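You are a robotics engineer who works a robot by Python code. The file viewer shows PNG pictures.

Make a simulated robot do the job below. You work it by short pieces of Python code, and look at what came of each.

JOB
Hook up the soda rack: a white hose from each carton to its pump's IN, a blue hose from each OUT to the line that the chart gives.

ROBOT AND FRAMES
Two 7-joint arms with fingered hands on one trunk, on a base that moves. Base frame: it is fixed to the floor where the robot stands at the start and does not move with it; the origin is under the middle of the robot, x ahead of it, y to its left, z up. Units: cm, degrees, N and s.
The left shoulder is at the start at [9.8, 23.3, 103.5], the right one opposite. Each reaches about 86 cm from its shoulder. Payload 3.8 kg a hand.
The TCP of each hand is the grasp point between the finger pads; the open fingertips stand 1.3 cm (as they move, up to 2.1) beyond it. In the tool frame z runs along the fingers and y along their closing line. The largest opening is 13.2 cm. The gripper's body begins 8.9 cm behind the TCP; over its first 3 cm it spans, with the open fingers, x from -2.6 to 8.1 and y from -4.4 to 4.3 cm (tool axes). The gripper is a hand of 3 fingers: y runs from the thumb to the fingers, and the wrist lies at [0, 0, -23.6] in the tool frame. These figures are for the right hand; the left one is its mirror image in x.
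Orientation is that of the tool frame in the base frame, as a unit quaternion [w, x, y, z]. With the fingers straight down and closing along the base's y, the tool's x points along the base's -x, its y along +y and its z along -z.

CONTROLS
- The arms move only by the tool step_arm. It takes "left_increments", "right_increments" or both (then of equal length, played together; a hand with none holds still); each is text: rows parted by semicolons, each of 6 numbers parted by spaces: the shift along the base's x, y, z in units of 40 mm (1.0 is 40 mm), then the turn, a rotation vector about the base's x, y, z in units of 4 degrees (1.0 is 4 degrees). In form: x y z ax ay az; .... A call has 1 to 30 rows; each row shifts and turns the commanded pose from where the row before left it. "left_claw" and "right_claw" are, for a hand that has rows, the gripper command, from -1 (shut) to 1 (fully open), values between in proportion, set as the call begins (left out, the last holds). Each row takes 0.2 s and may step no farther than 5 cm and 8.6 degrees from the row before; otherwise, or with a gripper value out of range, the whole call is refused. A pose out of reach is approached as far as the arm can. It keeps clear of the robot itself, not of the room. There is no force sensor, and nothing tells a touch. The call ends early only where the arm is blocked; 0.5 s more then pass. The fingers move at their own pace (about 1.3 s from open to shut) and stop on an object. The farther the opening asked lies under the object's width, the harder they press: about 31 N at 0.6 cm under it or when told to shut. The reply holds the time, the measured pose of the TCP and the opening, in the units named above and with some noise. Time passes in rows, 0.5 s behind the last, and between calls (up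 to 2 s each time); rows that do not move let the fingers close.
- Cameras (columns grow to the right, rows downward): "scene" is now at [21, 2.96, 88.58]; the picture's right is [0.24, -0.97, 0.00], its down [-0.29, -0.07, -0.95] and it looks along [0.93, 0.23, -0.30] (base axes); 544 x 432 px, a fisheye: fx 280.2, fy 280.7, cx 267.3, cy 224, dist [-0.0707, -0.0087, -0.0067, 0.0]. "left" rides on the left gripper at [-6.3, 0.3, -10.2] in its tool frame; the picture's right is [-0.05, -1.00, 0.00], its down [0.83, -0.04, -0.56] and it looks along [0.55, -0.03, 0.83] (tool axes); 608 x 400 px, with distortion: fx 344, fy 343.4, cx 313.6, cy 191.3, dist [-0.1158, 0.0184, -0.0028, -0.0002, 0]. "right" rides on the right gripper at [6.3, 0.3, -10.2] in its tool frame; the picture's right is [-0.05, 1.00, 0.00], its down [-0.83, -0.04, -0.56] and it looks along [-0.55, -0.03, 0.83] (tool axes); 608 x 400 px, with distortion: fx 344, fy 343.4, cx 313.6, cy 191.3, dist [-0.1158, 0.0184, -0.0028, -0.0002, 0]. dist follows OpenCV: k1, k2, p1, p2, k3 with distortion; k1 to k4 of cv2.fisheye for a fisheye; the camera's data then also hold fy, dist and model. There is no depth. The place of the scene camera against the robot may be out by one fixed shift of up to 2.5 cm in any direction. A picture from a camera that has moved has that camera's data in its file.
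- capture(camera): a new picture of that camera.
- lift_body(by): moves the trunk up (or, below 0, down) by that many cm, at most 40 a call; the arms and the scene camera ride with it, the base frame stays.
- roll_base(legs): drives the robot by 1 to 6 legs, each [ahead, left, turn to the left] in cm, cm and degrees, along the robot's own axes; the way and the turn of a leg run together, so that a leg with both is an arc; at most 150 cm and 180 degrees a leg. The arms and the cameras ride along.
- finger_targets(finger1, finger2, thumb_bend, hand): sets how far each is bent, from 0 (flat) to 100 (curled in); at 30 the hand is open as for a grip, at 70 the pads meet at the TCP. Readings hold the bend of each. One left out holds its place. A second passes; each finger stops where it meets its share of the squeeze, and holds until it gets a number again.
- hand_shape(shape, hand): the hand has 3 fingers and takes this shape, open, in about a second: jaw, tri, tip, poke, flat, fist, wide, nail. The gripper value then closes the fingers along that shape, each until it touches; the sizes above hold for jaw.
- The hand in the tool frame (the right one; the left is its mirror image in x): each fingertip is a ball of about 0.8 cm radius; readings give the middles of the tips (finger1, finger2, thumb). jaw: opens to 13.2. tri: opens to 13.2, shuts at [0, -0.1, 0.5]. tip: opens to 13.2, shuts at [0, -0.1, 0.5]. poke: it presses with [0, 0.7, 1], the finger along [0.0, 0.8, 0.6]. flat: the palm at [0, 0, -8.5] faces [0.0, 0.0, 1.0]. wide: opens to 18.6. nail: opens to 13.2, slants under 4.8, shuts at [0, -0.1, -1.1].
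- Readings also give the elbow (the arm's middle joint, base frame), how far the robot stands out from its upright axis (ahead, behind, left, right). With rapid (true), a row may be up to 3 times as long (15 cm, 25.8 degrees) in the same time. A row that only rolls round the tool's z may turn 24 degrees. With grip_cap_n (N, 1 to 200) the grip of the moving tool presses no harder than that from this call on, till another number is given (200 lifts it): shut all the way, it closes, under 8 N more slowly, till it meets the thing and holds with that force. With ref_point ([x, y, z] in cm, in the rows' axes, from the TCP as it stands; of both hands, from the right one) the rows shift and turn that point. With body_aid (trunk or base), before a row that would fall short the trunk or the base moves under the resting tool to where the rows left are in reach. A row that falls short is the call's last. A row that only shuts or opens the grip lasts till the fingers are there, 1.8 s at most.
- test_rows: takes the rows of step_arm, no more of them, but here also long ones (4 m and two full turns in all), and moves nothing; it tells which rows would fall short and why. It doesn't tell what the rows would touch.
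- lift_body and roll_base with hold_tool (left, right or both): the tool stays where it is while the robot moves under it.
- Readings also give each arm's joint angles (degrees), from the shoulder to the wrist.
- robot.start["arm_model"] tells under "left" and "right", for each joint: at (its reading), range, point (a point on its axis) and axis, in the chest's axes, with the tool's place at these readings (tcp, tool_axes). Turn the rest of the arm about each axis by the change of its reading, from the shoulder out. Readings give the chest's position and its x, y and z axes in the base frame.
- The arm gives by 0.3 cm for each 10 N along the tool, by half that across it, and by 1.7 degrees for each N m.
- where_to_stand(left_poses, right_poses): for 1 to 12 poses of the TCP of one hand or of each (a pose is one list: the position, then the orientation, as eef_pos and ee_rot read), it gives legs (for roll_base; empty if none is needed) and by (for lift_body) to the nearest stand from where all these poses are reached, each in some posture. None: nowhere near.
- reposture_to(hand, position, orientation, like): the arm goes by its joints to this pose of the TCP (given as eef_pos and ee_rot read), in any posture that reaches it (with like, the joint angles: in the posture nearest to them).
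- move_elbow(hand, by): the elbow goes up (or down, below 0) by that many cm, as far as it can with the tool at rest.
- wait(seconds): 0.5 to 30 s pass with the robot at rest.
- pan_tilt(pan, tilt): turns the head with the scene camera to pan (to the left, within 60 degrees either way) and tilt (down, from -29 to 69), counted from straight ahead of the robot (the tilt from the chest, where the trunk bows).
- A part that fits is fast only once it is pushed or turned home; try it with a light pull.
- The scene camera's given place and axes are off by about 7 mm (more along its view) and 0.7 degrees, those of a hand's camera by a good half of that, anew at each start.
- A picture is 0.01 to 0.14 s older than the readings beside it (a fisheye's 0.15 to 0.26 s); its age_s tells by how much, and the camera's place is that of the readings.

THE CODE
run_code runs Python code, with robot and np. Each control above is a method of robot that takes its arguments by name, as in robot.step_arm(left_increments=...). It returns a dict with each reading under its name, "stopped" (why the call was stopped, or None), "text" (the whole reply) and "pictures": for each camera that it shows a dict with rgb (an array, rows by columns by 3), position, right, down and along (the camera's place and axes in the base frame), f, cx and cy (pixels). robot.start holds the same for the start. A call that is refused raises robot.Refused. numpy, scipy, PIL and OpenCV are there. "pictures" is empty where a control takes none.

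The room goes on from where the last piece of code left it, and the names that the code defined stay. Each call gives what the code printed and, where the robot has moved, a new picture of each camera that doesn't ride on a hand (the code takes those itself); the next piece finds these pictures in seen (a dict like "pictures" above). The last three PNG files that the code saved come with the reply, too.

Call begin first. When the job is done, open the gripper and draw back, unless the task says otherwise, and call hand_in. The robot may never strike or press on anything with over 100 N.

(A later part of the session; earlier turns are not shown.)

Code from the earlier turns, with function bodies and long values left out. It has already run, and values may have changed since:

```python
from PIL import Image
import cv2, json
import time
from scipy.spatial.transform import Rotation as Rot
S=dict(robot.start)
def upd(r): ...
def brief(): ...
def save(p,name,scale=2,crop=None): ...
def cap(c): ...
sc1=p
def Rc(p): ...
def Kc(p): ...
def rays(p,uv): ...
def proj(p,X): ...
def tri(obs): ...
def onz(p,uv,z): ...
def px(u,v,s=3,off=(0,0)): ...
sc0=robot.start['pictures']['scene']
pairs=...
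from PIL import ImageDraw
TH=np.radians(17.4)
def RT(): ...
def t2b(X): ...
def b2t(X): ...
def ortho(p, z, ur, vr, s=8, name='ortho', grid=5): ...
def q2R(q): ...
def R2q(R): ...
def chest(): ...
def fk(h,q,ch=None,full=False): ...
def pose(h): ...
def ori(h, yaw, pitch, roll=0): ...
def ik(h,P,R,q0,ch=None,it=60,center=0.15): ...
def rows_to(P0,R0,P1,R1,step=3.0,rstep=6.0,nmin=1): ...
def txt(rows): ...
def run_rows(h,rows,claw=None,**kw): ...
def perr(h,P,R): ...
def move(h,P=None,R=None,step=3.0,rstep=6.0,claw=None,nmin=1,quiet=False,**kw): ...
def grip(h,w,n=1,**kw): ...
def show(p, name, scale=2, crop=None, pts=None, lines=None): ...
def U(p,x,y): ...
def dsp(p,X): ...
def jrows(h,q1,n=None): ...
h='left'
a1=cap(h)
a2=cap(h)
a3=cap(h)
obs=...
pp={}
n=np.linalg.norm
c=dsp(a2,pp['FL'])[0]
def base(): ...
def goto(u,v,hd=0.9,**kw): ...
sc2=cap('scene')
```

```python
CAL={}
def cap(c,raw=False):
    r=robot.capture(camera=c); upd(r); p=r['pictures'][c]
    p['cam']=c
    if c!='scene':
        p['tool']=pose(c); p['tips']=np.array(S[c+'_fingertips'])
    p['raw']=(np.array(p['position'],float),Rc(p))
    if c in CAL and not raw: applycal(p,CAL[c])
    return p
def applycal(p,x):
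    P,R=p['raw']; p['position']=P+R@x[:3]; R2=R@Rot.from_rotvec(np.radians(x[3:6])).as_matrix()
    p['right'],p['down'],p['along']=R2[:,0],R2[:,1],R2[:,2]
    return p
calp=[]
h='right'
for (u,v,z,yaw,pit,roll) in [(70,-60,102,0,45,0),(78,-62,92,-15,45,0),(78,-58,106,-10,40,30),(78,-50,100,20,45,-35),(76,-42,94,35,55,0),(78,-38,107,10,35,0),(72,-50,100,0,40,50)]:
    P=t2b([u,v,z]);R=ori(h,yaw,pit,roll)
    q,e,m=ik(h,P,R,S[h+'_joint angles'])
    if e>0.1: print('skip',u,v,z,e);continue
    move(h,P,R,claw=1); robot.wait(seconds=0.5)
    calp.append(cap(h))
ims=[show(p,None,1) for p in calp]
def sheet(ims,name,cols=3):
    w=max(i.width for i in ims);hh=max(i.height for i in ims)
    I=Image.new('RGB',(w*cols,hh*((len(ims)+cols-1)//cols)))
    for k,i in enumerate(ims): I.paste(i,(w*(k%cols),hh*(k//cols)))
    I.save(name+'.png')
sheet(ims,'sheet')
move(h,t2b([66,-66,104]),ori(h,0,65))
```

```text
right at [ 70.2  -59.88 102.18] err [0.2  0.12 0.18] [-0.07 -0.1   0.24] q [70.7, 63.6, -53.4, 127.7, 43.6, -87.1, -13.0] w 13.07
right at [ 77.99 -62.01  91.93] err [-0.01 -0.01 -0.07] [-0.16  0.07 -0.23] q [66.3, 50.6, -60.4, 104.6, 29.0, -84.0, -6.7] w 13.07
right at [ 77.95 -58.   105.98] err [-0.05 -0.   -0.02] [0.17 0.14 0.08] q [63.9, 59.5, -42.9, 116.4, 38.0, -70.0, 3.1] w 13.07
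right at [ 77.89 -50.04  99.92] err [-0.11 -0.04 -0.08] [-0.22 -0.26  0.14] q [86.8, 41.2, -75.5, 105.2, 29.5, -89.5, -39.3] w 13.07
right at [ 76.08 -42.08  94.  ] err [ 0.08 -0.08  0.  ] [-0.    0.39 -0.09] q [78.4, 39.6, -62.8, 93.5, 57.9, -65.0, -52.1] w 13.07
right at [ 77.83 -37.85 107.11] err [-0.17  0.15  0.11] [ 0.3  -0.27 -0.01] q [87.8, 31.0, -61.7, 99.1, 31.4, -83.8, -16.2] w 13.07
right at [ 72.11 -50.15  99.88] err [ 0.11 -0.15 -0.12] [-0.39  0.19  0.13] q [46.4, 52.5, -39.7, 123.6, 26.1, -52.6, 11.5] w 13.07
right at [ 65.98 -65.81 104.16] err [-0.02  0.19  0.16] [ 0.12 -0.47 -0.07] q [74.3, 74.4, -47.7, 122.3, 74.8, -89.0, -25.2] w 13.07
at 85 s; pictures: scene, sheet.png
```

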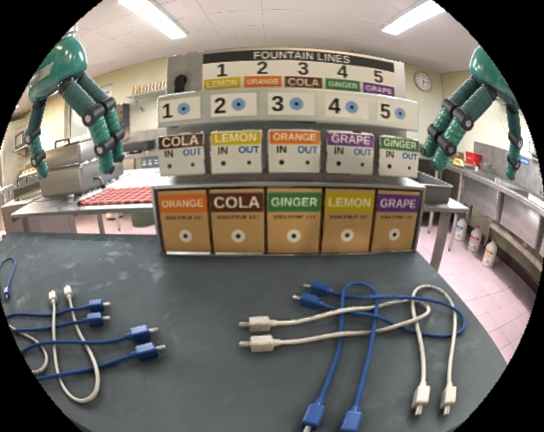

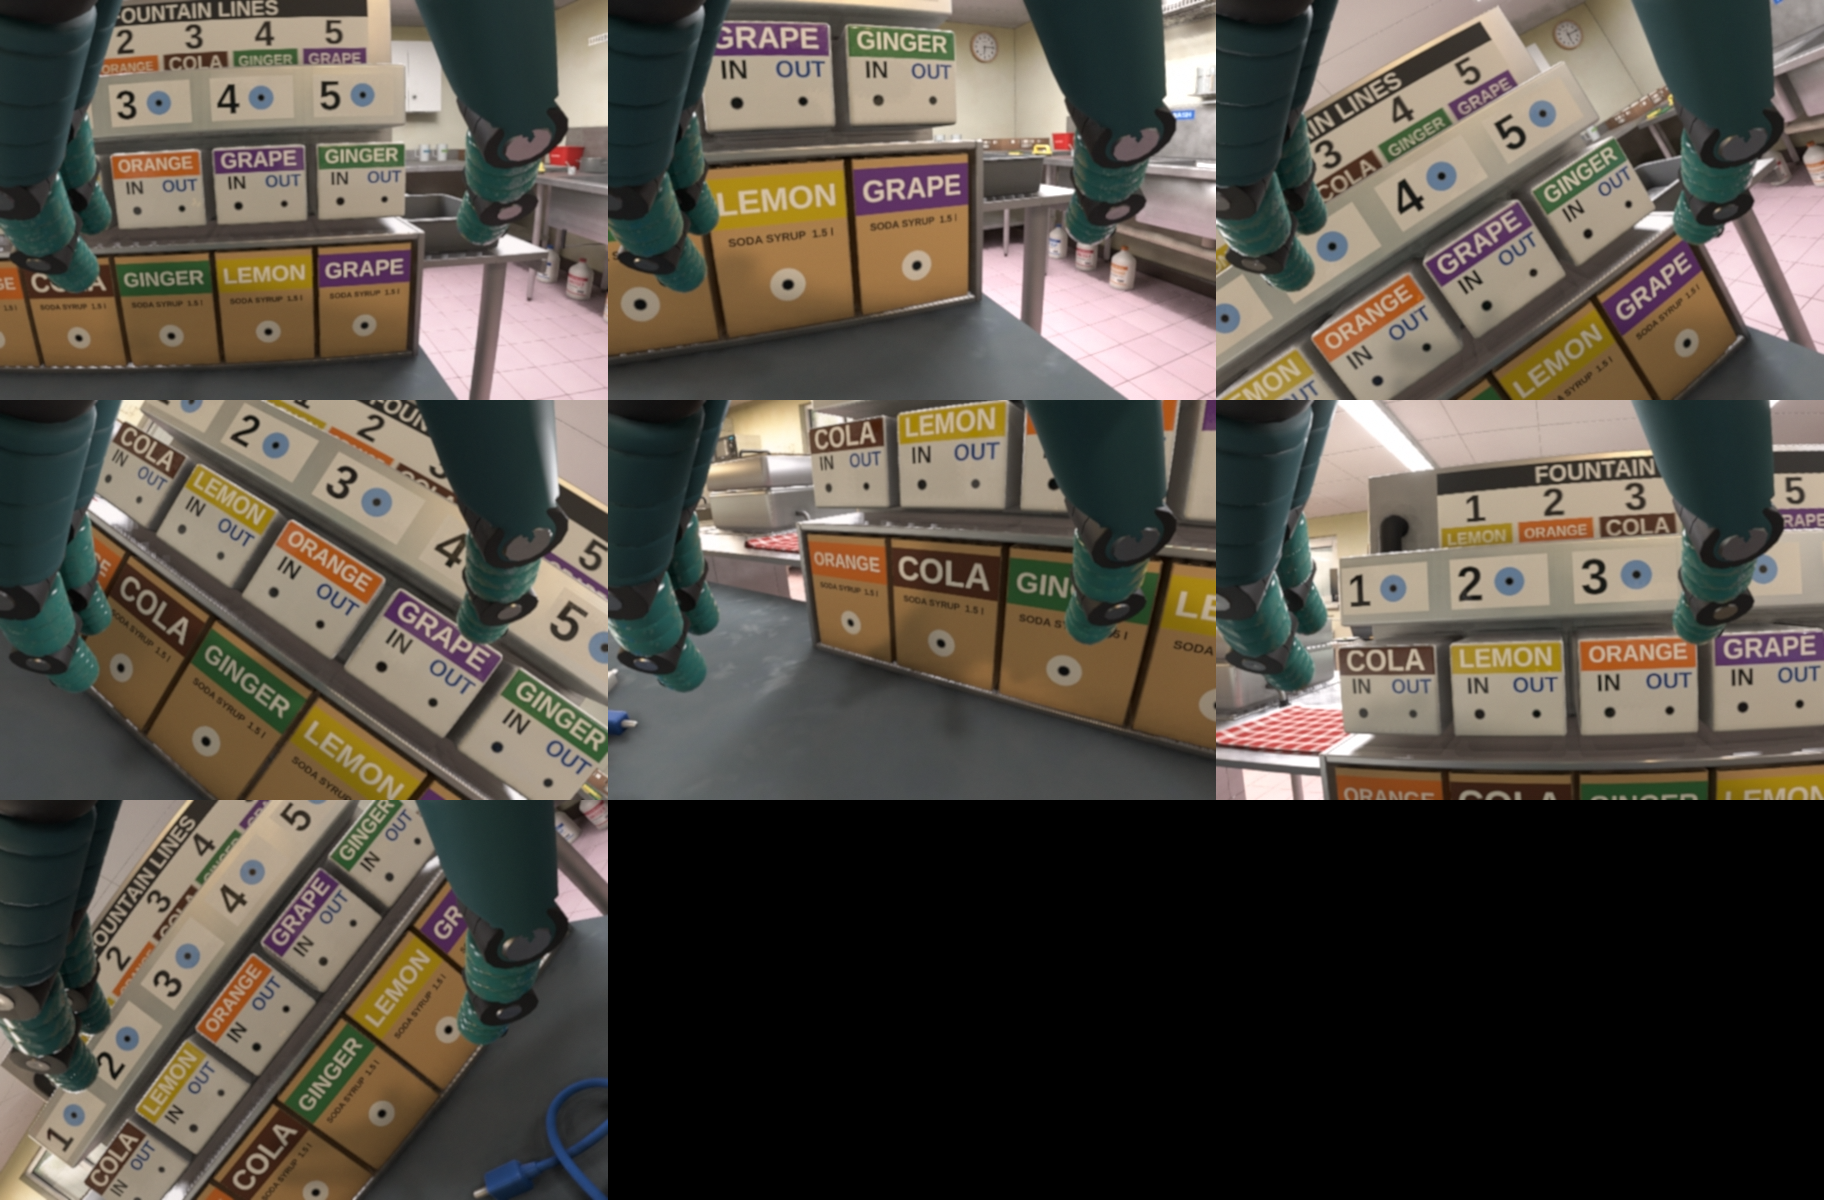

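```python
h='left'
for (u,v,z,yaw,pit,roll) in [(70,-28,102,0,45,0),(78,-26,92,15,45,0),(78,-30,106,10,40,-30),(78,-38,100,-20,45,35),(76,-46,94,-35,55,0),(78,-48,107,-10,35,0),(72,-38,100,0,40,-50),(80,-20,96,-45,65,0)]:
    P=t2b([u,v,z]);R=ori(h,yaw,pit,roll)
    q,e,m=ik(h,P,R,S[h+'_joint angles'])
    if e>0.1: print('skip',u,v,z,e);continue
    move(h,P,R,claw=1); robot.wait(seconds=0.5)
    calp.append(cap(h))
sheet([show(p,None,1) for p in calp[7:]],'sheet')
move(h,t2b([66,-18,104]),ori(h,0,65))
```

```text
left at [ 70.07 -27.95 102.03] err [0.07 0.05 0.03] [-0.11  0.   -0.01] q [89.3, 60.7, -74.2, 124.8, 46.6, -80.5, -1.9] w 13.2
left at [ 77.97 -26.06  92.01] err [-0.03 -0.06  0.01] [0.07 0.18 0.1 ] q [82.8, 47.3, -79.9, 100.7, 36.3, -78.3, 4.9] w 13.2
left at [ 77.91 -29.88 105.99] err [-0.09  0.12 -0.01] [ 0.22 -0.32  0.11] q [81.6, 59.4, -64.3, 114.0, 38.1, -64.8, 16.2] w 13.2
left at [ 78.1  -38.07  99.98] err [ 0.1  -0.07 -0.02] [-0.25  0.25  0.24] q [101.3, 34.6, -90.8, 98.5, 39.3, -81.7, -29.2] w 13.2
left at [ 75.87 -45.98  94.1 ] err [-0.13  0.02  0.1 ] [-0.13  0.06  0.07] q [91.1, 35.4, -78.5, 88.2, 64.1, -55.3, -45.7] w 13.2
left at [ 78.13 -48.02 106.98] err [ 0.13 -0.02 -0.02] [ 0.03 -0.03  0.24] q [99.0, 30.5, -75.2, 94.8, 39.1, -75.3, -7.9] w 13.2
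left at [ 72.07 -37.95  99.94] err [ 0.07  0.05 -0.06] [ 0.31  0.06 -0.22] q [63.2, 54.0, -59.7, 121.1, 19.1, -49.6, 29.2] w 13.2
left at [ 79.88 -19.98  95.96] err [-0.12  0.02 -0.04] [-0.39 -0.   -0.09] q [93.5, 60.0, -87.7, 75.0, 108.4, -54.2, -106.3] w 13.2
left at [ 66.12 -17.89 103.95] err [ 0.12  0.11 -0.05] [ 0.23 -0.22  0.32] q [110.7, 79.2, -94.7, 120.4, 82.8, -66.0, -23.3] w 13.2
at 107 s; pictures: scene, sheet.png
```

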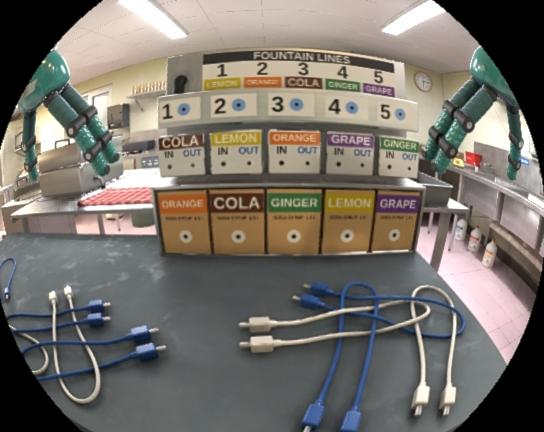

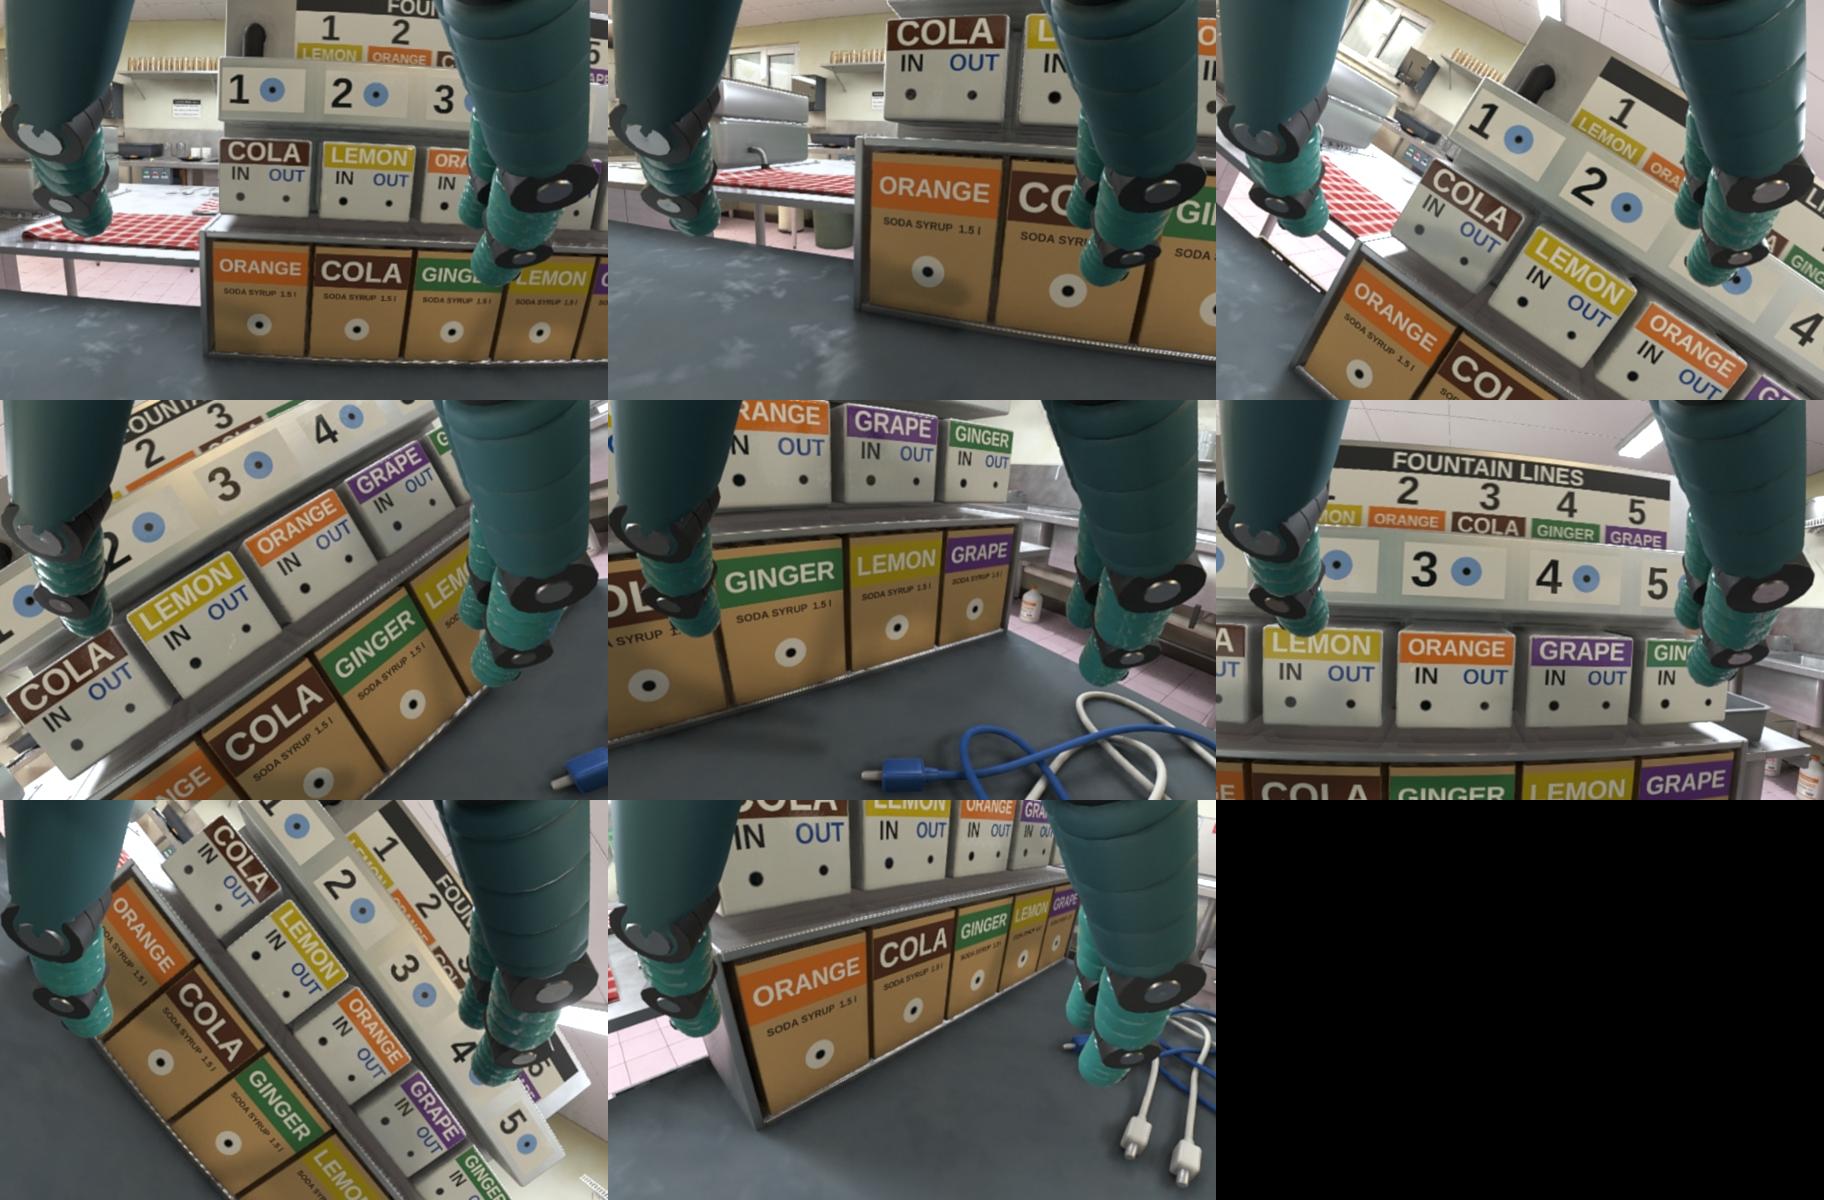

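```python
from scipy import ndimage as ndi
from scipy.optimize import least_squares
def refine_blob(g,x,y,r):
    R=int(r*2+3);x0,y0=int(round(x)),int(round(y))
    if x0-R<0 or y0-R<0 or x0+R>=g.shape[1] or y0+R>=g.shape[0]: return None
    w=g[y0-R:y0+R+1,x0-R:x0+R+1];yy,xx=np.mgrid[-R:R+1,-R:R+1]
    d=np.hypot(xx,yy);ring=(d>r*1.45)&(d<r*2.0+1)
    bg=np.median(w[ring]);lo=w[d<r*0.7].min()
    if bg-lo<30 or np.percentile(w[ring],5)<lo+0.55*(bg-lo): return None
    wt=np.clip((bg-w)/(bg-lo)-0.3,0,0.4)*(d<r*1.6)
    return np.array([x0+(wt*xx).sum()/wt.sum(),y0+(wt*yy).sum()/wt.sum()])
def findhole(p,X,search=12,rad=0.42):
    g=p['rgb'][:,:,2].astype(float)*.5+p['rgb'][:,:,1]*.5
    uv=proj(p,X)[0];c=(X-p['position'])@Rc(p)
    if c[2]<0.55*np.linalg.norm(c) or not(5<uv[0]<g.shape[1]-5 and 5<uv[1]<g.shape[0]-5): return None
    r=max(1.8,rad*p['f']/np.linalg.norm(c))
    L=ndi.gaussian_laplace(g,r/1.3)*r*r
    yy,xx=np.mgrid[:g.shape[0],:g.shape[1]]
    L[np.hypot(xx-uv[0],yy-uv[1])>search]=-1e9
    y,x=np.unravel_index(L.argmax(),L.shape)
    return refine_blob(g,x,y,r)
def sh(i,x,y):
    j=i if i<7 else i-7
    return calp[i],np.array([607-(x-608*(j%3)),399-(y-400*(j//3))])
X0={}
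for k,o in {'C1':[(4,850,622),(7,259,325),(8,927,272),(14,820,1054)],'C5':[(0,364,325),(1,916,265),(11,975,609),(2,1687,343)],
 'I1':[(5,1363,713),(7,240,197),(8,910,94),(14,756,879)],'O1':[(5,1413,713),(7,286,198),(8,972,95),(14,823,870)],'I5':[(0,341,201),(1,878,100),(2,1588,233),(11,963,483)],'O5':[(0,384,199),(1,933,100),(2,1628,204),(11,991,484)],
 'L1':[(5,1393,588),(7,272,90),(9,1518,139),(6,73,1115)],'L5':[(0,362,95),(2,1542,113),(13,527,1144)]}.items():
    X,e=tri([sh(*a) for a in o]);X0[k]=X;print(k,b2t(X),e)
PORT={}
for t in 'CIOL':
    for i in range(5): PORT[t+str(i+1)]=X0[t+'1']+(X0[t+'5']-X0[t+'1'])*i/4
OB=[]
for i,p in enumerate(calp):
    for k,X in PORT.items():
        uv=findhole(p,X,9)
        if uv is not None: OB.append((i,k,uv))
print(len(OB))
names=list(PORT)
def res(x,ret=False):
    cal={'left':x[:6],'right':x[6:12]};Xs=x[12:72].reshape(20,3);dp=x[72:].reshape(-1,6)
    out=[];qs=[]
    for i,p in enumerate(calp):
        q=dict(p);applycal(q,cal[p['cam']]+dp[i]);qs.append(q)
    for i,k,uv in OB: out.append(proj(qs[i],Xs[names.index(k)])[0]-uv)
    out=np.array(out)
    if ret: return out
    return np.r_[out.ravel()/0.3,(dp/np.array([.04,.04,.04,.12,.12,.12])).ravel(),x[:12]/0.5]
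x0=np.r_[np.zeros(12),np.array([PORT[k] for k in names]).ravel(),np.zeros(6*len(calp))]
sol=least_squares(res,x0,loss='soft_l1',f_scale=2,max_nfev=30)
x=sol.x;r_=res(x,True)
print('cal',x[:6],x[6:12],'rms',np.sqrt((r_**2).mean()),np.sort(np.linalg.norm(r_,axis=1))[-8:])
cov=np.linalg.inv(sol.jac.T@sol.jac);print(np.sqrt(np.diag(cov))[:18])
for k,X in zip(names,x[12:72].reshape(20,3)): print(k,b2t(X),sum(o[1]==k for o in OB))
print(x[72:].reshape(-1,6))
```

```text
C1 [ 93.6  -23.82  83.78] [4.0, 1.2, 0.4, 3.5]
C5 [ 93.83 -68.07  83.89] [2.3, 1.0, 1.5, 1.0]
I1 [ 94.36 -21.34  98.41] [4.1, 1.2, 1.9, 4.8]
O1 [ 94.61 -26.26  98.43] [4.0, 1.5, 2.3, 3.6]
I5 [ 95.28 -65.67  98.2 ] [2.1, 1.6, 1.6, 1.8]
O5 [ 95.88 -70.71  98.17] [2.2, 0.4, 0.3, 2.1]
L1 [ 95.1  -24.55 109.76] [3.0, 1.0, 1.4, 1.2]
L5 [ 96.22 -68.3  109.6 ] [2.2, 2.3, 0.8]
163
cal [-0.31 -0.03  0.08 -0.    0.34 -0.28] [-0.39  0.06  0.17 -0.59 -0.04  0.2 ] rms 0.06073122070620726 [0.16 0.16 0.16 0.17 0.2  0.23 0.24 0.29]
[0.05 0.05 0.06 0.09 0.09 0.09 0.05 0.05 0.06 0.09 0.09 0.09 0.08 0.06 0.07 0.07 0.05 0.06]
C1 [ 93.75 -23.98  83.85] 5
C2 [ 93.93 -35.16  83.86] 9
C3 [ 94.13 -46.33  83.87] 10
C4 [ 94.33 -57.5   83.87] 5
C5 [ 94.53 -68.67  83.87] 4
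I1 [ 94.99 -21.46  98.44] 9
I2 [ 95.18 -32.64  98.44] 11
I3 [ 95.38 -43.81  98.43] 12
I4 [ 95.58 -54.98  98.43] 11
I5 [ 95.77 -66.16  98.43] 7
O1 [ 95.08 -26.45  98.44] 10
O2 [ 95.27 -37.62  98.43] 10
O3 [ 95.47 -48.8   98.43] 10
O4 [ 95.67 -59.97  98.43] 12
O5 [ 95.85 -71.15  98.43] 7
L1 [ 96.55 -24.43 110.01] 5
L2 [ 96.73 -35.6  110.01] 8
L3 [ 96.94 -46.77 110.01] 9
L4 [ 97.13 -57.95 110.01] 6
L5 [ 97.42 -69.18 110.01] 3
[[-0.01  0.02  0.01 -0.07 -0.   -0.02]
 [-0.01 -0.02 -0.04  0.11  0.04 -0.04]
 [ 0.05  0.02  0.   -0.09  0.1   0.03]
 [ 0.01 -0.02  0.04  0.05 -0.01  0.01]
 [ 0.02  0.01 -0.02 -0.09  0.1  -0.02]
 [-0.04  0.01 -0.01 -0.02 -0.17  0.05]
 [-0.02 -0.02  0.01  0.08 -0.08  0.  ]
 [-0.02 -0.   -0.02  0.02 -0.09  0.05]
 [-0.01  0.    0.03 -0.01  0.01  0.  ]
 [-0.   -0.    0.02 -0.02 -0.06 -0.03]
 [ 0.01 -0.01 -0.    0.05  0.03  0.01]
 [-0.01  0.02  0.01 -0.08  0.03 -0.01]
 [ 0.01  0.   -0.04  0.02 -0.01  0.04]
 [ 0.01  0.01 -0.02  0.    0.03 -0.  ]
 [ 0.01 -0.02  0.02  0.01  0.08 -0.08]]
at 107 s; pictures: none, as the robot has not moved
```

```python
CAL['left']=x[:6].copy();CAL['right']=x[6:12].copy()
PORT={k:X.copy() for k,X in zip(names,x[12:72].reshape(20,3))}
d=PORT['I1']-PORT['I5']+PORT['C1']-PORT['C5'];TH=np.arctan2(d[1],d[0])-np.pi/2;print(np.degrees(TH))
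PORT['L5']=PORT['L4']+(PORT['L4']-PORT['L1'])/3
for k in names: print(k,b2t(PORT[k]))
def addraw(p):
    if 'raw' not in p: p['raw']=(np.array(p['position'],float),Rc(p))
for p in (a1,a2,a3): addraw(p);applycal(p,CAL['left']);show(p,None)
pp={}
for k,v in obs.items():
    X,e=tri([(p,U(p,*xy)) for p,xy in zip((a1,a2,a3),v)]);pp[k]=X;print(k,b2t(X),e)
# scene camera
addraw(sc2);addraw(sc1);addraw(sc0)
show(sc2,None,3)
so=[(sc2,k,U(sc2,*xy)) for k,xy in {'C1':(556,707),'C2':(714,708),'C3':(880,707),'C4':(1041,705),'C5':(1183,703),'I1':(508,498),'O1':(578,493),'I3':(845,486),'O3':(922,487),'I5':(1168,498),'O5':(1228,503),'L1':(550,325),'L3':(889,311),'L5':(1200,340)}.items()]
so+=[(sc1,k,px(*b)) for k,(a,b) in pairs.items() if k in PORT]
def rs(x):
    return np.concatenate([proj(applycal(dict(p),x),PORT[k])[0]-uv for p,k,uv in so])
s=least_squares(rs,np.zeros(6));print(s.x,np.sqrt((s.fun**2).mean()));CAL['scene']=s.x
```

```text
18.397633313602988
C1 [ 93.32 -25.61  83.85]
C2 [ 93.3  -36.79  83.86]
C3 [ 93.31 -47.96  83.87]
C4 [ 93.31 -59.13  83.87]
C5 [ 93.32 -70.3   83.87]
I1 [ 94.6  -23.11  98.44]
I2 [ 94.6  -34.29  98.44]
I3 [ 94.6  -45.46  98.43]
I4 [ 94.61 -56.64  98.43]
I5 [ 94.6  -67.81  98.43]
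O1 [ 94.6  -28.1   98.44]
O2 [ 94.6  -39.28  98.43]
O3 [ 94.6  -50.45  98.43]
O4 [ 94.61 -61.63  98.43]
O5 [ 94.6  -72.8   98.43]
L1 [ 96.11 -26.11 110.01]
L2 [ 96.1  -37.28 110.01]
L3 [ 96.11 -48.45 110.01]
L4 [ 96.1  -59.64 110.01]
L5 [ 96.1  -70.81 110.01]
tip1 [72.92 -0.15 79.98] [1.0, 0.9, 0.3]
boot1 [69.21 -3.72 80.03] [0.4, 0.6, 0.7]
tip2 [75.68 -3.02 80.02] [1.2, 0.9, 0.3]
boot2 [71.97 -6.54 80.01] [0.4, 0.6, 1.1]
FL [71.47 -0.59 80.81] [4.1, 1.1, 3.5]
FR [72.46 -1.72 80.62] [1.7, 1.0, 0.8]
BL [69.58 -2.33 80.87] [1.7, 1.1, 2.8]
BR [70.56 -3.45 80.77] [0.7, 0.4, 1.0]
[ 0.59  1.61  1.61  0.96 -0.23  0.32] 0.32244359718268156
at 107 s; pictures: none, as the robot has not moved
```

```python
h='left'
P=t2b([42,-2,100]);R=ori(h,-95,65)
print(ik(h,P,R,S[h+'_joint angles']))
move(h,t2b([55,-5,102]),ori(h,-50,65))
move(h,P,R)
b1=cap(h)
b=base()
pts=[t2b([u,b[1],z]) for u in range(20,55,5) for z in range(0,110,10)]
show(b1,'b1',2,lines=[t2b([[u,b[1]+dv,z] for z in range(0,120,5)]) for u in (30,40,47) for dv in (0,)])
print(b)
```

```text
(array([ 117.46,  127.29, -116.84,  121.14,  121.67,  -78.74, -172.  ]), np.float64(1.185736183205785), np.float64(0.0))
left at [ 54.84  -4.99 101.95] err [-0.16  0.01 -0.05] [-0.06  0.04 -0.27] q [104.1, 115.0, -99.1, 121.0, 115.4, -57.5, -120.9] w 13.2
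left at [ 42.07  -2.12 100.12] err [ 0.07 -0.12  0.12] [0.33 0.03 0.08] q [132.0, 130.4, -126.6, 121.1, 117.5, -84.0, -172.6] w 13.2
[ 17.39 -42.47   0.3 ]
at 111 s; pictures: scene, b1.png
```

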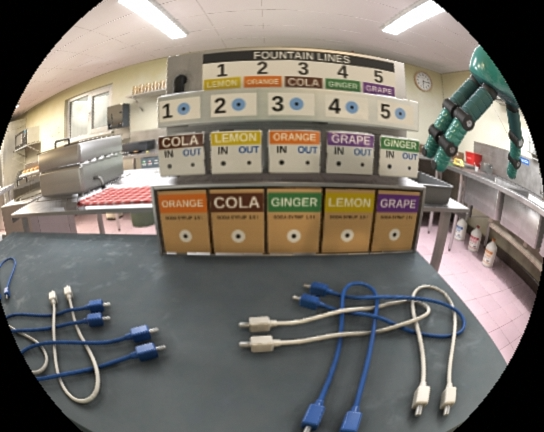

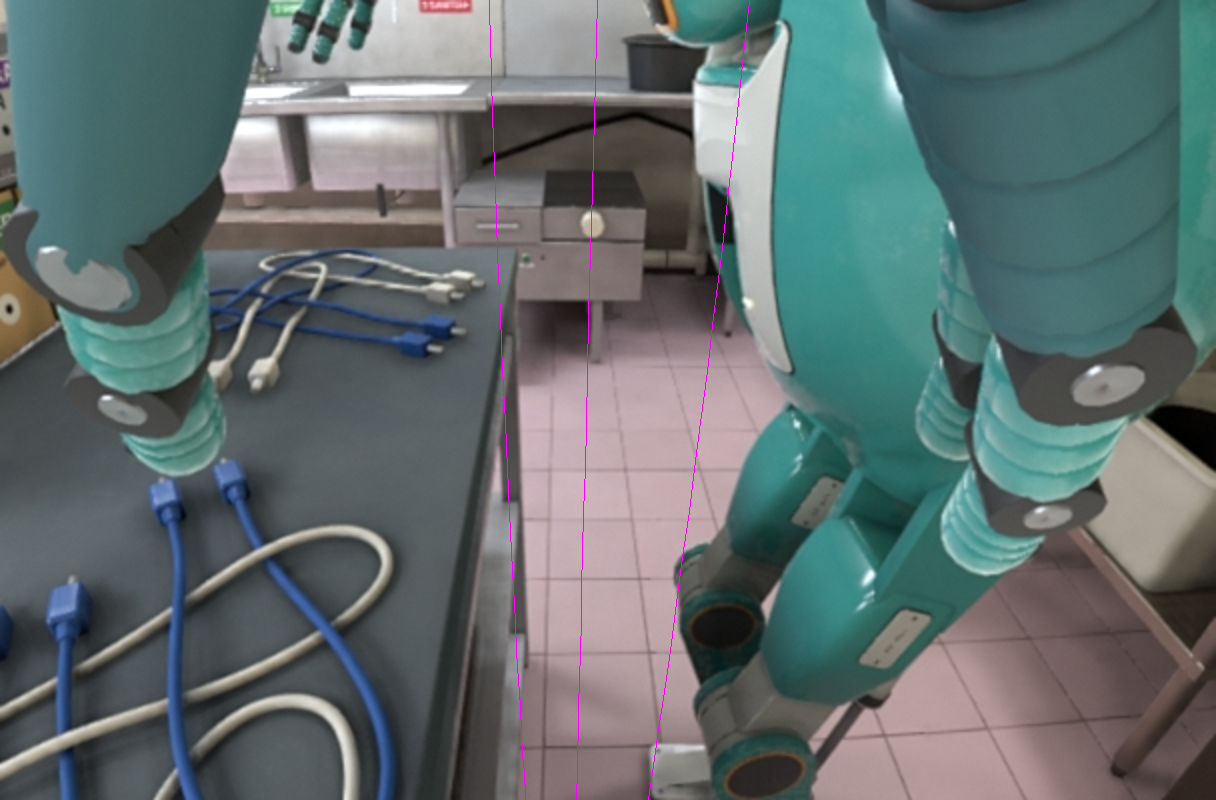

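```python
move('left',t2b([55,-5,102]),ori('left',-50,65))
move('left',t2b([62,-18,104]),ori('left',0,70))
p=dict(calp[0]);applycal(p,CAL['right']);P,R=p['tool']
o=(p['position']-P)@R
print('cam in tool',o)
for nm,uv,xp in [('f dist',(873,258),2.1),('f prox',(1068,368),2.2),('t dist',(467,355),0.9),('t prox',(265,478),1.0),('ftip',(742,268),1.2),('ttip',(562,333),0),('f2tip',(735,380),-1.2)]:
    d=rays(p,np.array(uv)/2)[0]@R; print(nm,o+d*(xp-o[0])/d[0])
def chest_at(u,v,hd=0,drop=0):
    f=drop/15; x=-1.05+6.1*f; z=117.7-15.1*f; pit=np.radians(9.1+21.9*f)
    Rz=Rot.from_rotvec([0,0,TH+np.radians(hd)]).as_matrix()
    return t2b([u,v,0])+Rz@np.array([x,0,z]),Rz@Rot.from_rotvec([0,pit,0]).as_matrix()
for u0 in (24,28):
  for k in ['C3','I3','L3']:
    X=b2t(PORT[k]);R=ori('right',0,75);P=PORT[k]-t2b([2,0,0])-0.45*R[:,2]
    for dv in (0,12,24,36):
        q,e,m=ik('right',P,R,[80,40,-60,80,70,-80,-30],chest_at(u0,X[1]+dv))
        print(u0,k,dv,np.round(q),round(e,2),round(m))
```

```text
left at [ 55.12  -5.18 102.  ] err [ 0.12 -0.18  0.  ] [-0.03 -0.09 -0.03] q [127.2, 114.9, -122.3, 119.7, 112.9, -58.8, -120.4] w 13.2
left at [ 61.91 -17.69 103.86] err [-0.09  0.31 -0.14] [-0.1  -0.09  0.16] q [129.3, 81.2, -116.1, 123.9, 92.0, -60.1, -25.1] w 13.2
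cam in tool [  6.33  -0.01 -10.07]
f dist [ 2.1   3.33 -0.94]
f prox [ 2.2   4.54 -4.13]
t dist [ 0.9  -2.78 -1.14]
t prox [ 1.   -4.78 -3.98]
ftip [1.2  1.69 0.82]
ttip [ 0.   -1.57  0.96]
f2tip [-1.2   1.66  0.91]
24 C3 0 [ 90.   7. -71.  25.  72. -68. -52.] 1.87 23
24 C3 12 [ 83.  24. -66.  41.  69. -70. -55.] 0.0 39
24 C3 24 [ 78.  38. -64.  48.  72. -69. -64.] 0.0 46
24 C3 36 [ 75.  44. -59.  40.  76. -68. -81.] 0.0 38
24 I3 0 [102.  11. -68.  25.  77. -80. -55.] 1.83 23
24 I3 12 [ 97.  28. -68.  40.  79. -81. -58.] 0.0 34
24 I3 24 [ 92.  42. -67.  47.  81. -80. -65.] 0.0 35
24 I3 36 [ 89.  49. -63.  39.  82. -80. -82.] 0.0 35
24 L3 0 [112.  12. -65.  19.  78. -88. -59.] 4.54 17
24 L3 12 [109.  23. -64.  21.  79. -89. -69.] 1.21 19
24 L3 24 [107.  32. -63.  18.  80. -89. -81.] 0.0 16
24 L3 36 [102.  45. -64.  25.  82. -89. -88.] 1.55 23
28 C3 0 [ 87.  13. -70.  42.  68. -72. -42.] 0.0 36
28 C3 12 [ 81.  33. -70.  61.  69. -72. -43.] 0.0 43
28 C3 24 [ 75.  46. -67.  66.  72. -70. -53.] 0.0 45
28 C3 36 [ 70.  55. -62.  61.  76. -68. -69.] 0.0 47
28 I3 0 [101.  18. -71.  42.  79. -82. -44.] 0.0 33
28 I3 12 [ 96.  37. -73.  61.  82. -80. -45.] 0.0 35
28 I3 24 [ 91.  51. -70.  66.  84. -79. -55.] 0.0 36
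28 I3 36 [ 86.  60. -66.  60.  85. -79. -71.] 0.0 36
28 L3 0 [114.  10. -63.  16.  78. -90. -60.] 0.58 14
28 L3 12 [109.  34. -73.  46.  89. -89. -55.] 0.0 26
28 L3 24 [105.  48. -73.  52.  91. -88. -63.] 0.0 27
28 L3 36 [101.  56. -70.  45.  90. -89. -79.] 0.0 26
at 116 s; pictures: scene
```

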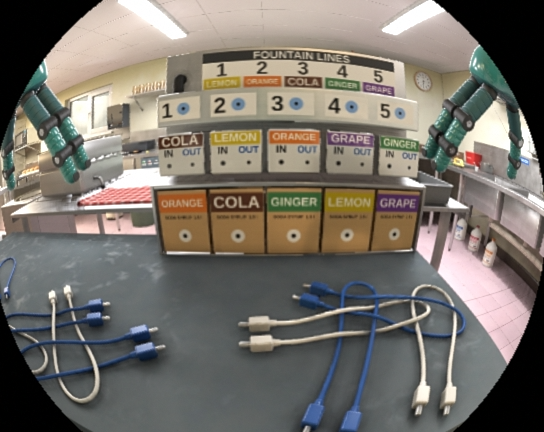

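```python
TZ=79.1
h='right'
move(h,t2b([62,-58,97]),ori(h,0,92))
g1=cap(h);show(g1,'g1')
ortho(g1,TZ+0.5,(44,96),(-82,-32),20,'ortho')
move(h,t2b([68,-64,88]),ori(h,0,88))
g2=cap(h);show(g2,'g2')
move(h,t2b([64,-66,102]),ori(h,0,70))
```

```text
right at [ 62.07 -58.07  96.99] err [ 0.07 -0.07 -0.01] [-0.   -0.14 -0.09] q [78.9, 52.5, -55.7, 102.7, 87.7, -100.4, -24.5] w 13.07
right at [ 68.03 -63.94  88.03] err [0.03 0.06 0.03] [ 0.49 -0.01  0.03] q [70.8, 53.8, -59.7, 91.2, 77.6, -88.0, -39.7] w 13.07
right at [ 63.9  -66.05 101.83] err [-0.1  -0.05 -0.17] [-0.14  0.14  0.17] q [75.1, 72.4, -50.2, 120.4, 78.0, -89.9, -26.2] w 13.07
at 120 s; pictures: scene, g1.png, ortho.png, g2.png
```

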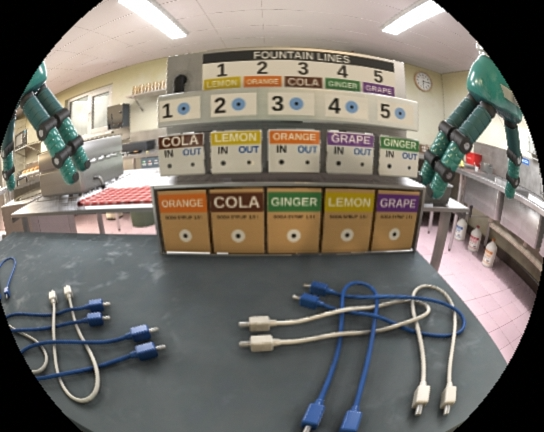

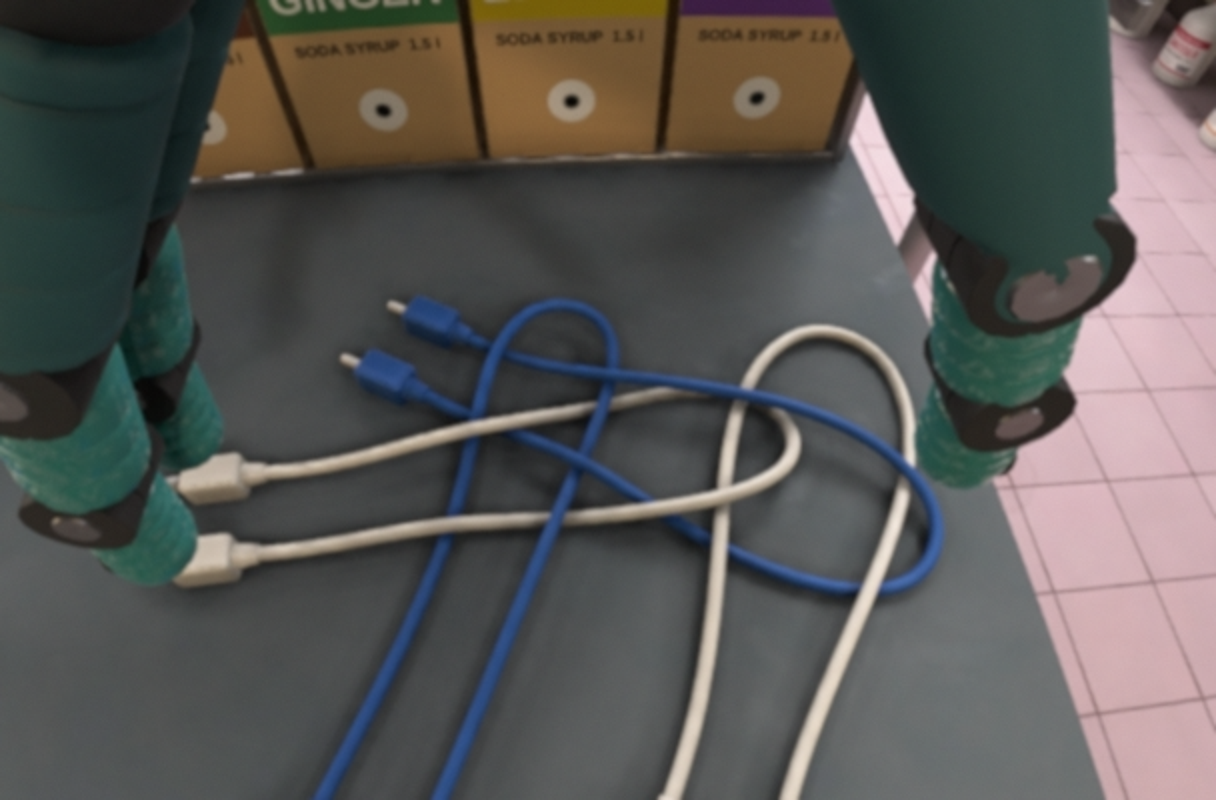

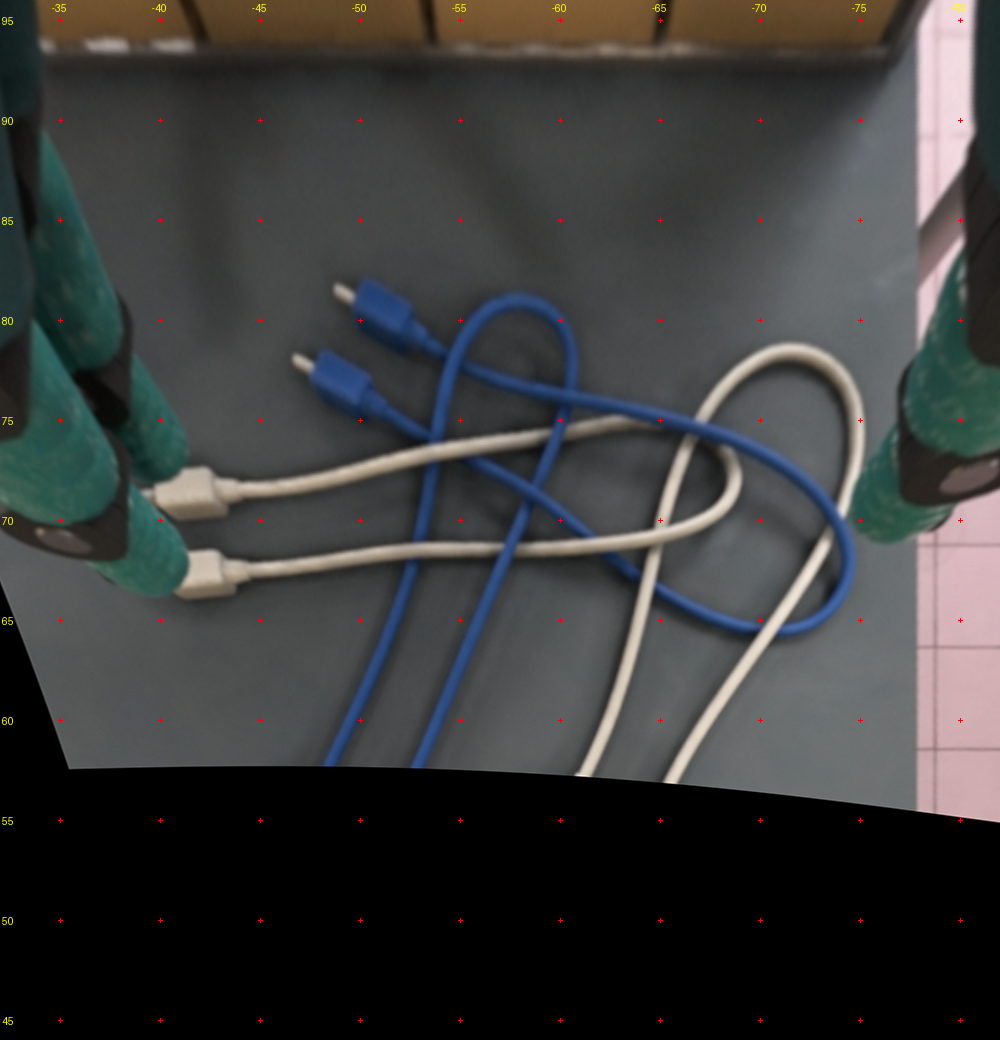

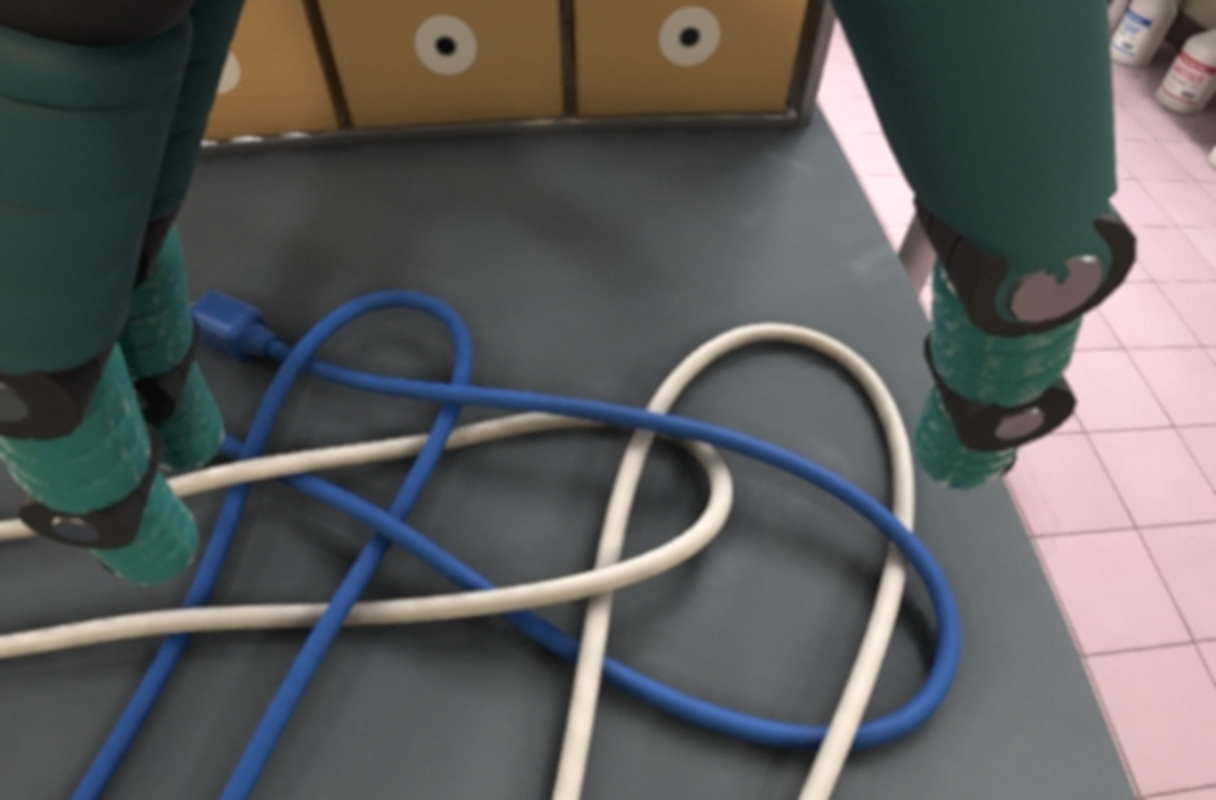

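```python
from scipy.spatial import ConvexHull
DIM={'w':dict(L=2.8,W=1.8,H=1.8,rp=0.4,lp=1.4,lb=0.9),'b':dict(L=2.8,W=1.8,H=1.8,rp=0.33,lp=1.4,lb=0.9)}
_sp=np.array([[np.cos(a)*np.cos(b),np.cos(a)*np.sin(b),np.sin(a)] for a in np.radians([0,30,60,90]) for b in np.radians([0,30,60,90])])
_an=np.linspace(0,2*np.pi,24,endpoint=False)
def ring(x,r): return np.c_[np.full(24,x),r*np.cos(_an),r*np.sin(_an)]
def parts(D):
    r=0.2;hb=np.array([D['L'],D['W'],D['H']])/2-r
    body=np.concatenate([(hb+r*_sp)*np.array([a,b,c]) for a in(1,-1) for b in(1,-1) for c in(1,-1)])
    f=D['L']/2
    pin=np.r_[ring(f,D['rp']),ring(f+D['lp']-0.15,D['rp']),ring(f+D['lp'],D['rp']-0.12)]
    boot=np.r_[ring(-f,0.6),ring(-f-D['lb'],0.44)]
    hose=np.r_[ring(-f-D['lb']+0.05,0.36),ring(-f-D['lb']-2,0.4)]
    return [body,pin,boot,hose]
def fingermask(p):
    a=cv2.GaussianBlur(p['rgb'],(0,0),0.8).astype(float);R,G,B=a[...,0],a[...,1],a[...,2]
    m=(G-R>0.28*G+3)&(B<G*1.22)
    return ndi.binary_dilation(ndi.binary_opening(m,iterations=1),iterations=3)
def prep(p,col):
    key='_F'+col
    if key not in p:
        a=p['rgb'].astype(np.float32);R,G,B=a[...,0],a[...,1],a[...,2]
        if col=='w': F=np.clip((R-B)*2.0,-60,50)+0.5*np.minimum((R+G+B)/3,170)
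        else: F=np.clip((B-R),-20,90)
        p[key]=cv2.GaussianBlur(F,(0,0),0.7);p['_A']=cv2.GaussianBlur(a,(0,0),0.6);p['_M']=fingermask(p)
    return p[key]
def contour(p,c,R,D):
    ps=parts(D);hulls=[];out=[]
    for P in ps:
        uv=proj(p,P@R.T+c);hv=ConvexHull(uv).vertices;hulls.append((hv,uv[hv]))
    for k in range(3):
        hv,uv=hulls[k];e=np.roll(uv,-1,0)-uv;ln=np.linalg.norm(e,axis=1);cs=np.r_[0,np.cumsum(ln)]
        for s in np.arange(0,cs[-1],1.5):
            i=min(np.searchsorted(cs,s,'right')-1,len(hv)-1);t=(s-cs[i])/ln[i];q=uv[i]+t*e[i]
            if any(cv2.pointPolygonTest(hulls[j][1].astype(np.float32),(float(q[0]),float(q[1])),True)>-1.5 for j in range(4) if j!=k): continue
            out.append((k,hv[i],hv[(i+1)%len(hv)],t,q,np.array([e[i,1],-e[i,0]])/ln[i]))
    return out
def samp(A,q):
    return cv2.remap(A,q[...,0].astype(np.float32),q[...,1].astype(np.float32),cv2.INTER_LINEAR,borderMode=cv2.BORDER_REPLICATE)
def match(p,c,R,D,col,rng):
    F=prep(p,col);C=contour(p,c,R,D)
    H,W=F.shape
    C=[o for o in C if 4<o[4][0]<W-4 and 4<o[4][1]<H-4 and not p['_M'][int(o[4][1]),int(o[4][0])]]
    if not C: return [],np.zeros((0,2)),np.zeros((0,2)),np.zeros(0)
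    q=np.array([o[4] for o in C]);n=np.array([o[5] for o in C]);k=np.array([o[0] for o in C])
    s=np.arange(-rng,rng+.01,0.25);Q=q[:,None]+s[None,:,None]*n[:,None]
    gi=samp(F,Q-n[:,None])-samp(F,Q+n[:,None])
    gm=np.linalg.norm(samp(p['_A'],Q-n[:,None])-samp(p['_A'],Q+n[:,None]),axis=2)/1.7
    g=np.where((k==1)[:,None],np.minimum(gm,45)+0.1*gm,gi if rng>2 else np.maximum(gi,0)**.5*gm**.5)
    g=g*np.exp(-0.5*(s/(rng*1.2))**2)
    j=g.argmax(1);w=np.clip(g.max(1)/20,0,1)*((j>0)&(j<len(s)-1));w[g.max(1)<5]=0
    return C,q+s[j][:,None]*n,n,w
def fitplug(views,c,R,col,mode='free',dims=(),rngs=(8,6,4,3,2,2),prior=None,D=None):
    # mode 'flat': x,y,yaw free, tight on z/tilt ; 'free': 6 dof
    D=dict(D or DIM[col]);c=np.array(c,float);c0,R0=c.copy(),R.copy()
    if prior is None: prior=np.array([3,3,0.05,1,1,60]) if mode=='flat' else np.array([2,2,2,20,20,20])
    for rng in rngs:
        M=[match(p,c,R,D,col,rng) for p in views]
        def f(x):
            D2=dict(D)
            for i,k in enumerate(dims):D2[k]=D[k]+x[6+i]
            ps=parts(D2);R2=R@Rot.from_rotvec(np.radians(x[3:6])).as_matrix();c2=c+x[:3];o=[]
            for p,(C,t,n,w) in zip(views,M):
                if not C: continue
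                X=np.array([ps[k][i]*(1-s)+ps[k][j]*s for k,i,j,s,_,_ in C])
                o.append(((proj(p,X@R2.T+c2)-t)*n).sum(1)*w*2)
            o.append(np.r_[(c2-c0)@R0,np.degrees(Rot.from_matrix(R0.T@R2).as_rotvec())]/prior*3)
            return np.concatenate(o)
        s=least_squares(f,np.zeros(6+len(dims)),loss='soft_l1' if rng>3 else 'cauchy',f_scale=1.5,max_nfev=12,x_scale=np.r_[.1,.1,.1,2,2,2,[.1]*len(dims)])
        x=s.x;c=c+x[:3];R=R@Rot.from_rotvec(np.radians(x[3:6])).as_matrix()
        for i,k in enumerate(dims):D[k]+=x[6+i]
    return c,R,D,float(np.median(np.abs(s.fun))/2)
def plugR(yaw): return Rot.from_rotvec([0,0,np.radians(yaw)+TH]).as_matrix()
def ypr(R): return Rot.from_matrix(RT().T@R).as_euler('ZYX',degrees=True)
def overlay(p,c,R,col,half=60,scale=5,D=None,pts=None):
    d=dsp(p,c)[0];im=show(p,None,scale,(d[0]-half,d[1]-half,d[0]+half,d[1]+half),pts=pts)
    sc,crop,flip,W,H=p['_view'];dr=ImageDraw.Draw(im)
    for o in contour(p,c,R,D or DIM[col]):
        q=np.array([W-1,H-1])-o[4] if flip else o[4];x,y=(q-crop[:2]+.5)*sc-.5
        dr.ellipse([x-1,y-1,x+1,y+1],fill=(255,0,0))
    return im
t0=time.time()
for tip,boot in [('tip1','boot1'),('tip2','boot2')]:
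    d=b2t(pp[tip]-pp[boot]);yaw=np.degrees(np.arctan2(d[1],d[0]));c=pp[tip]-t2b(d/np.linalg.norm(d))*2.8
    c,R,D,e=fitplug([a1,a2,a3],c,plugR(yaw),'w',dims=('L','W','H','rp','lp'),rngs=(4,3,2,2,2))
    print(b2t(c),ypr(R),D,e,time.time()-t0)
sheet([overlay(p,c,R,'w',D=D) for p in(a1,a2,a3)],'fit')
```

```text
[70.98 -2.02 80.04] [43.85 -0.86 -2.33] {'L': np.float64(2.701440009195292), 'W': np.float64(1.7357504869823155), 'H': np.float64(1.5062069956775115), 'rp': np.float64(0.293930262951738), 'lp': np.float64(1.4011612391982686), 'lb': 0.9} 0.27662098672220137 1.4414911270141602
[73.72 -4.89 79.99] [44.12 -1.65  2.77] {'L': np.float64(2.730523653904869), 'W': np.float64(1.6224925092129945), 'H': np.float64(1.6391061335983683), 'rp': np.float64(0.28626005170069213), 'lp': np.float64(1.4226764583484492), 'lb': 0.9} 0.2572515043236517 2.390551805496216
at 120 s; pictures: fit.png
```

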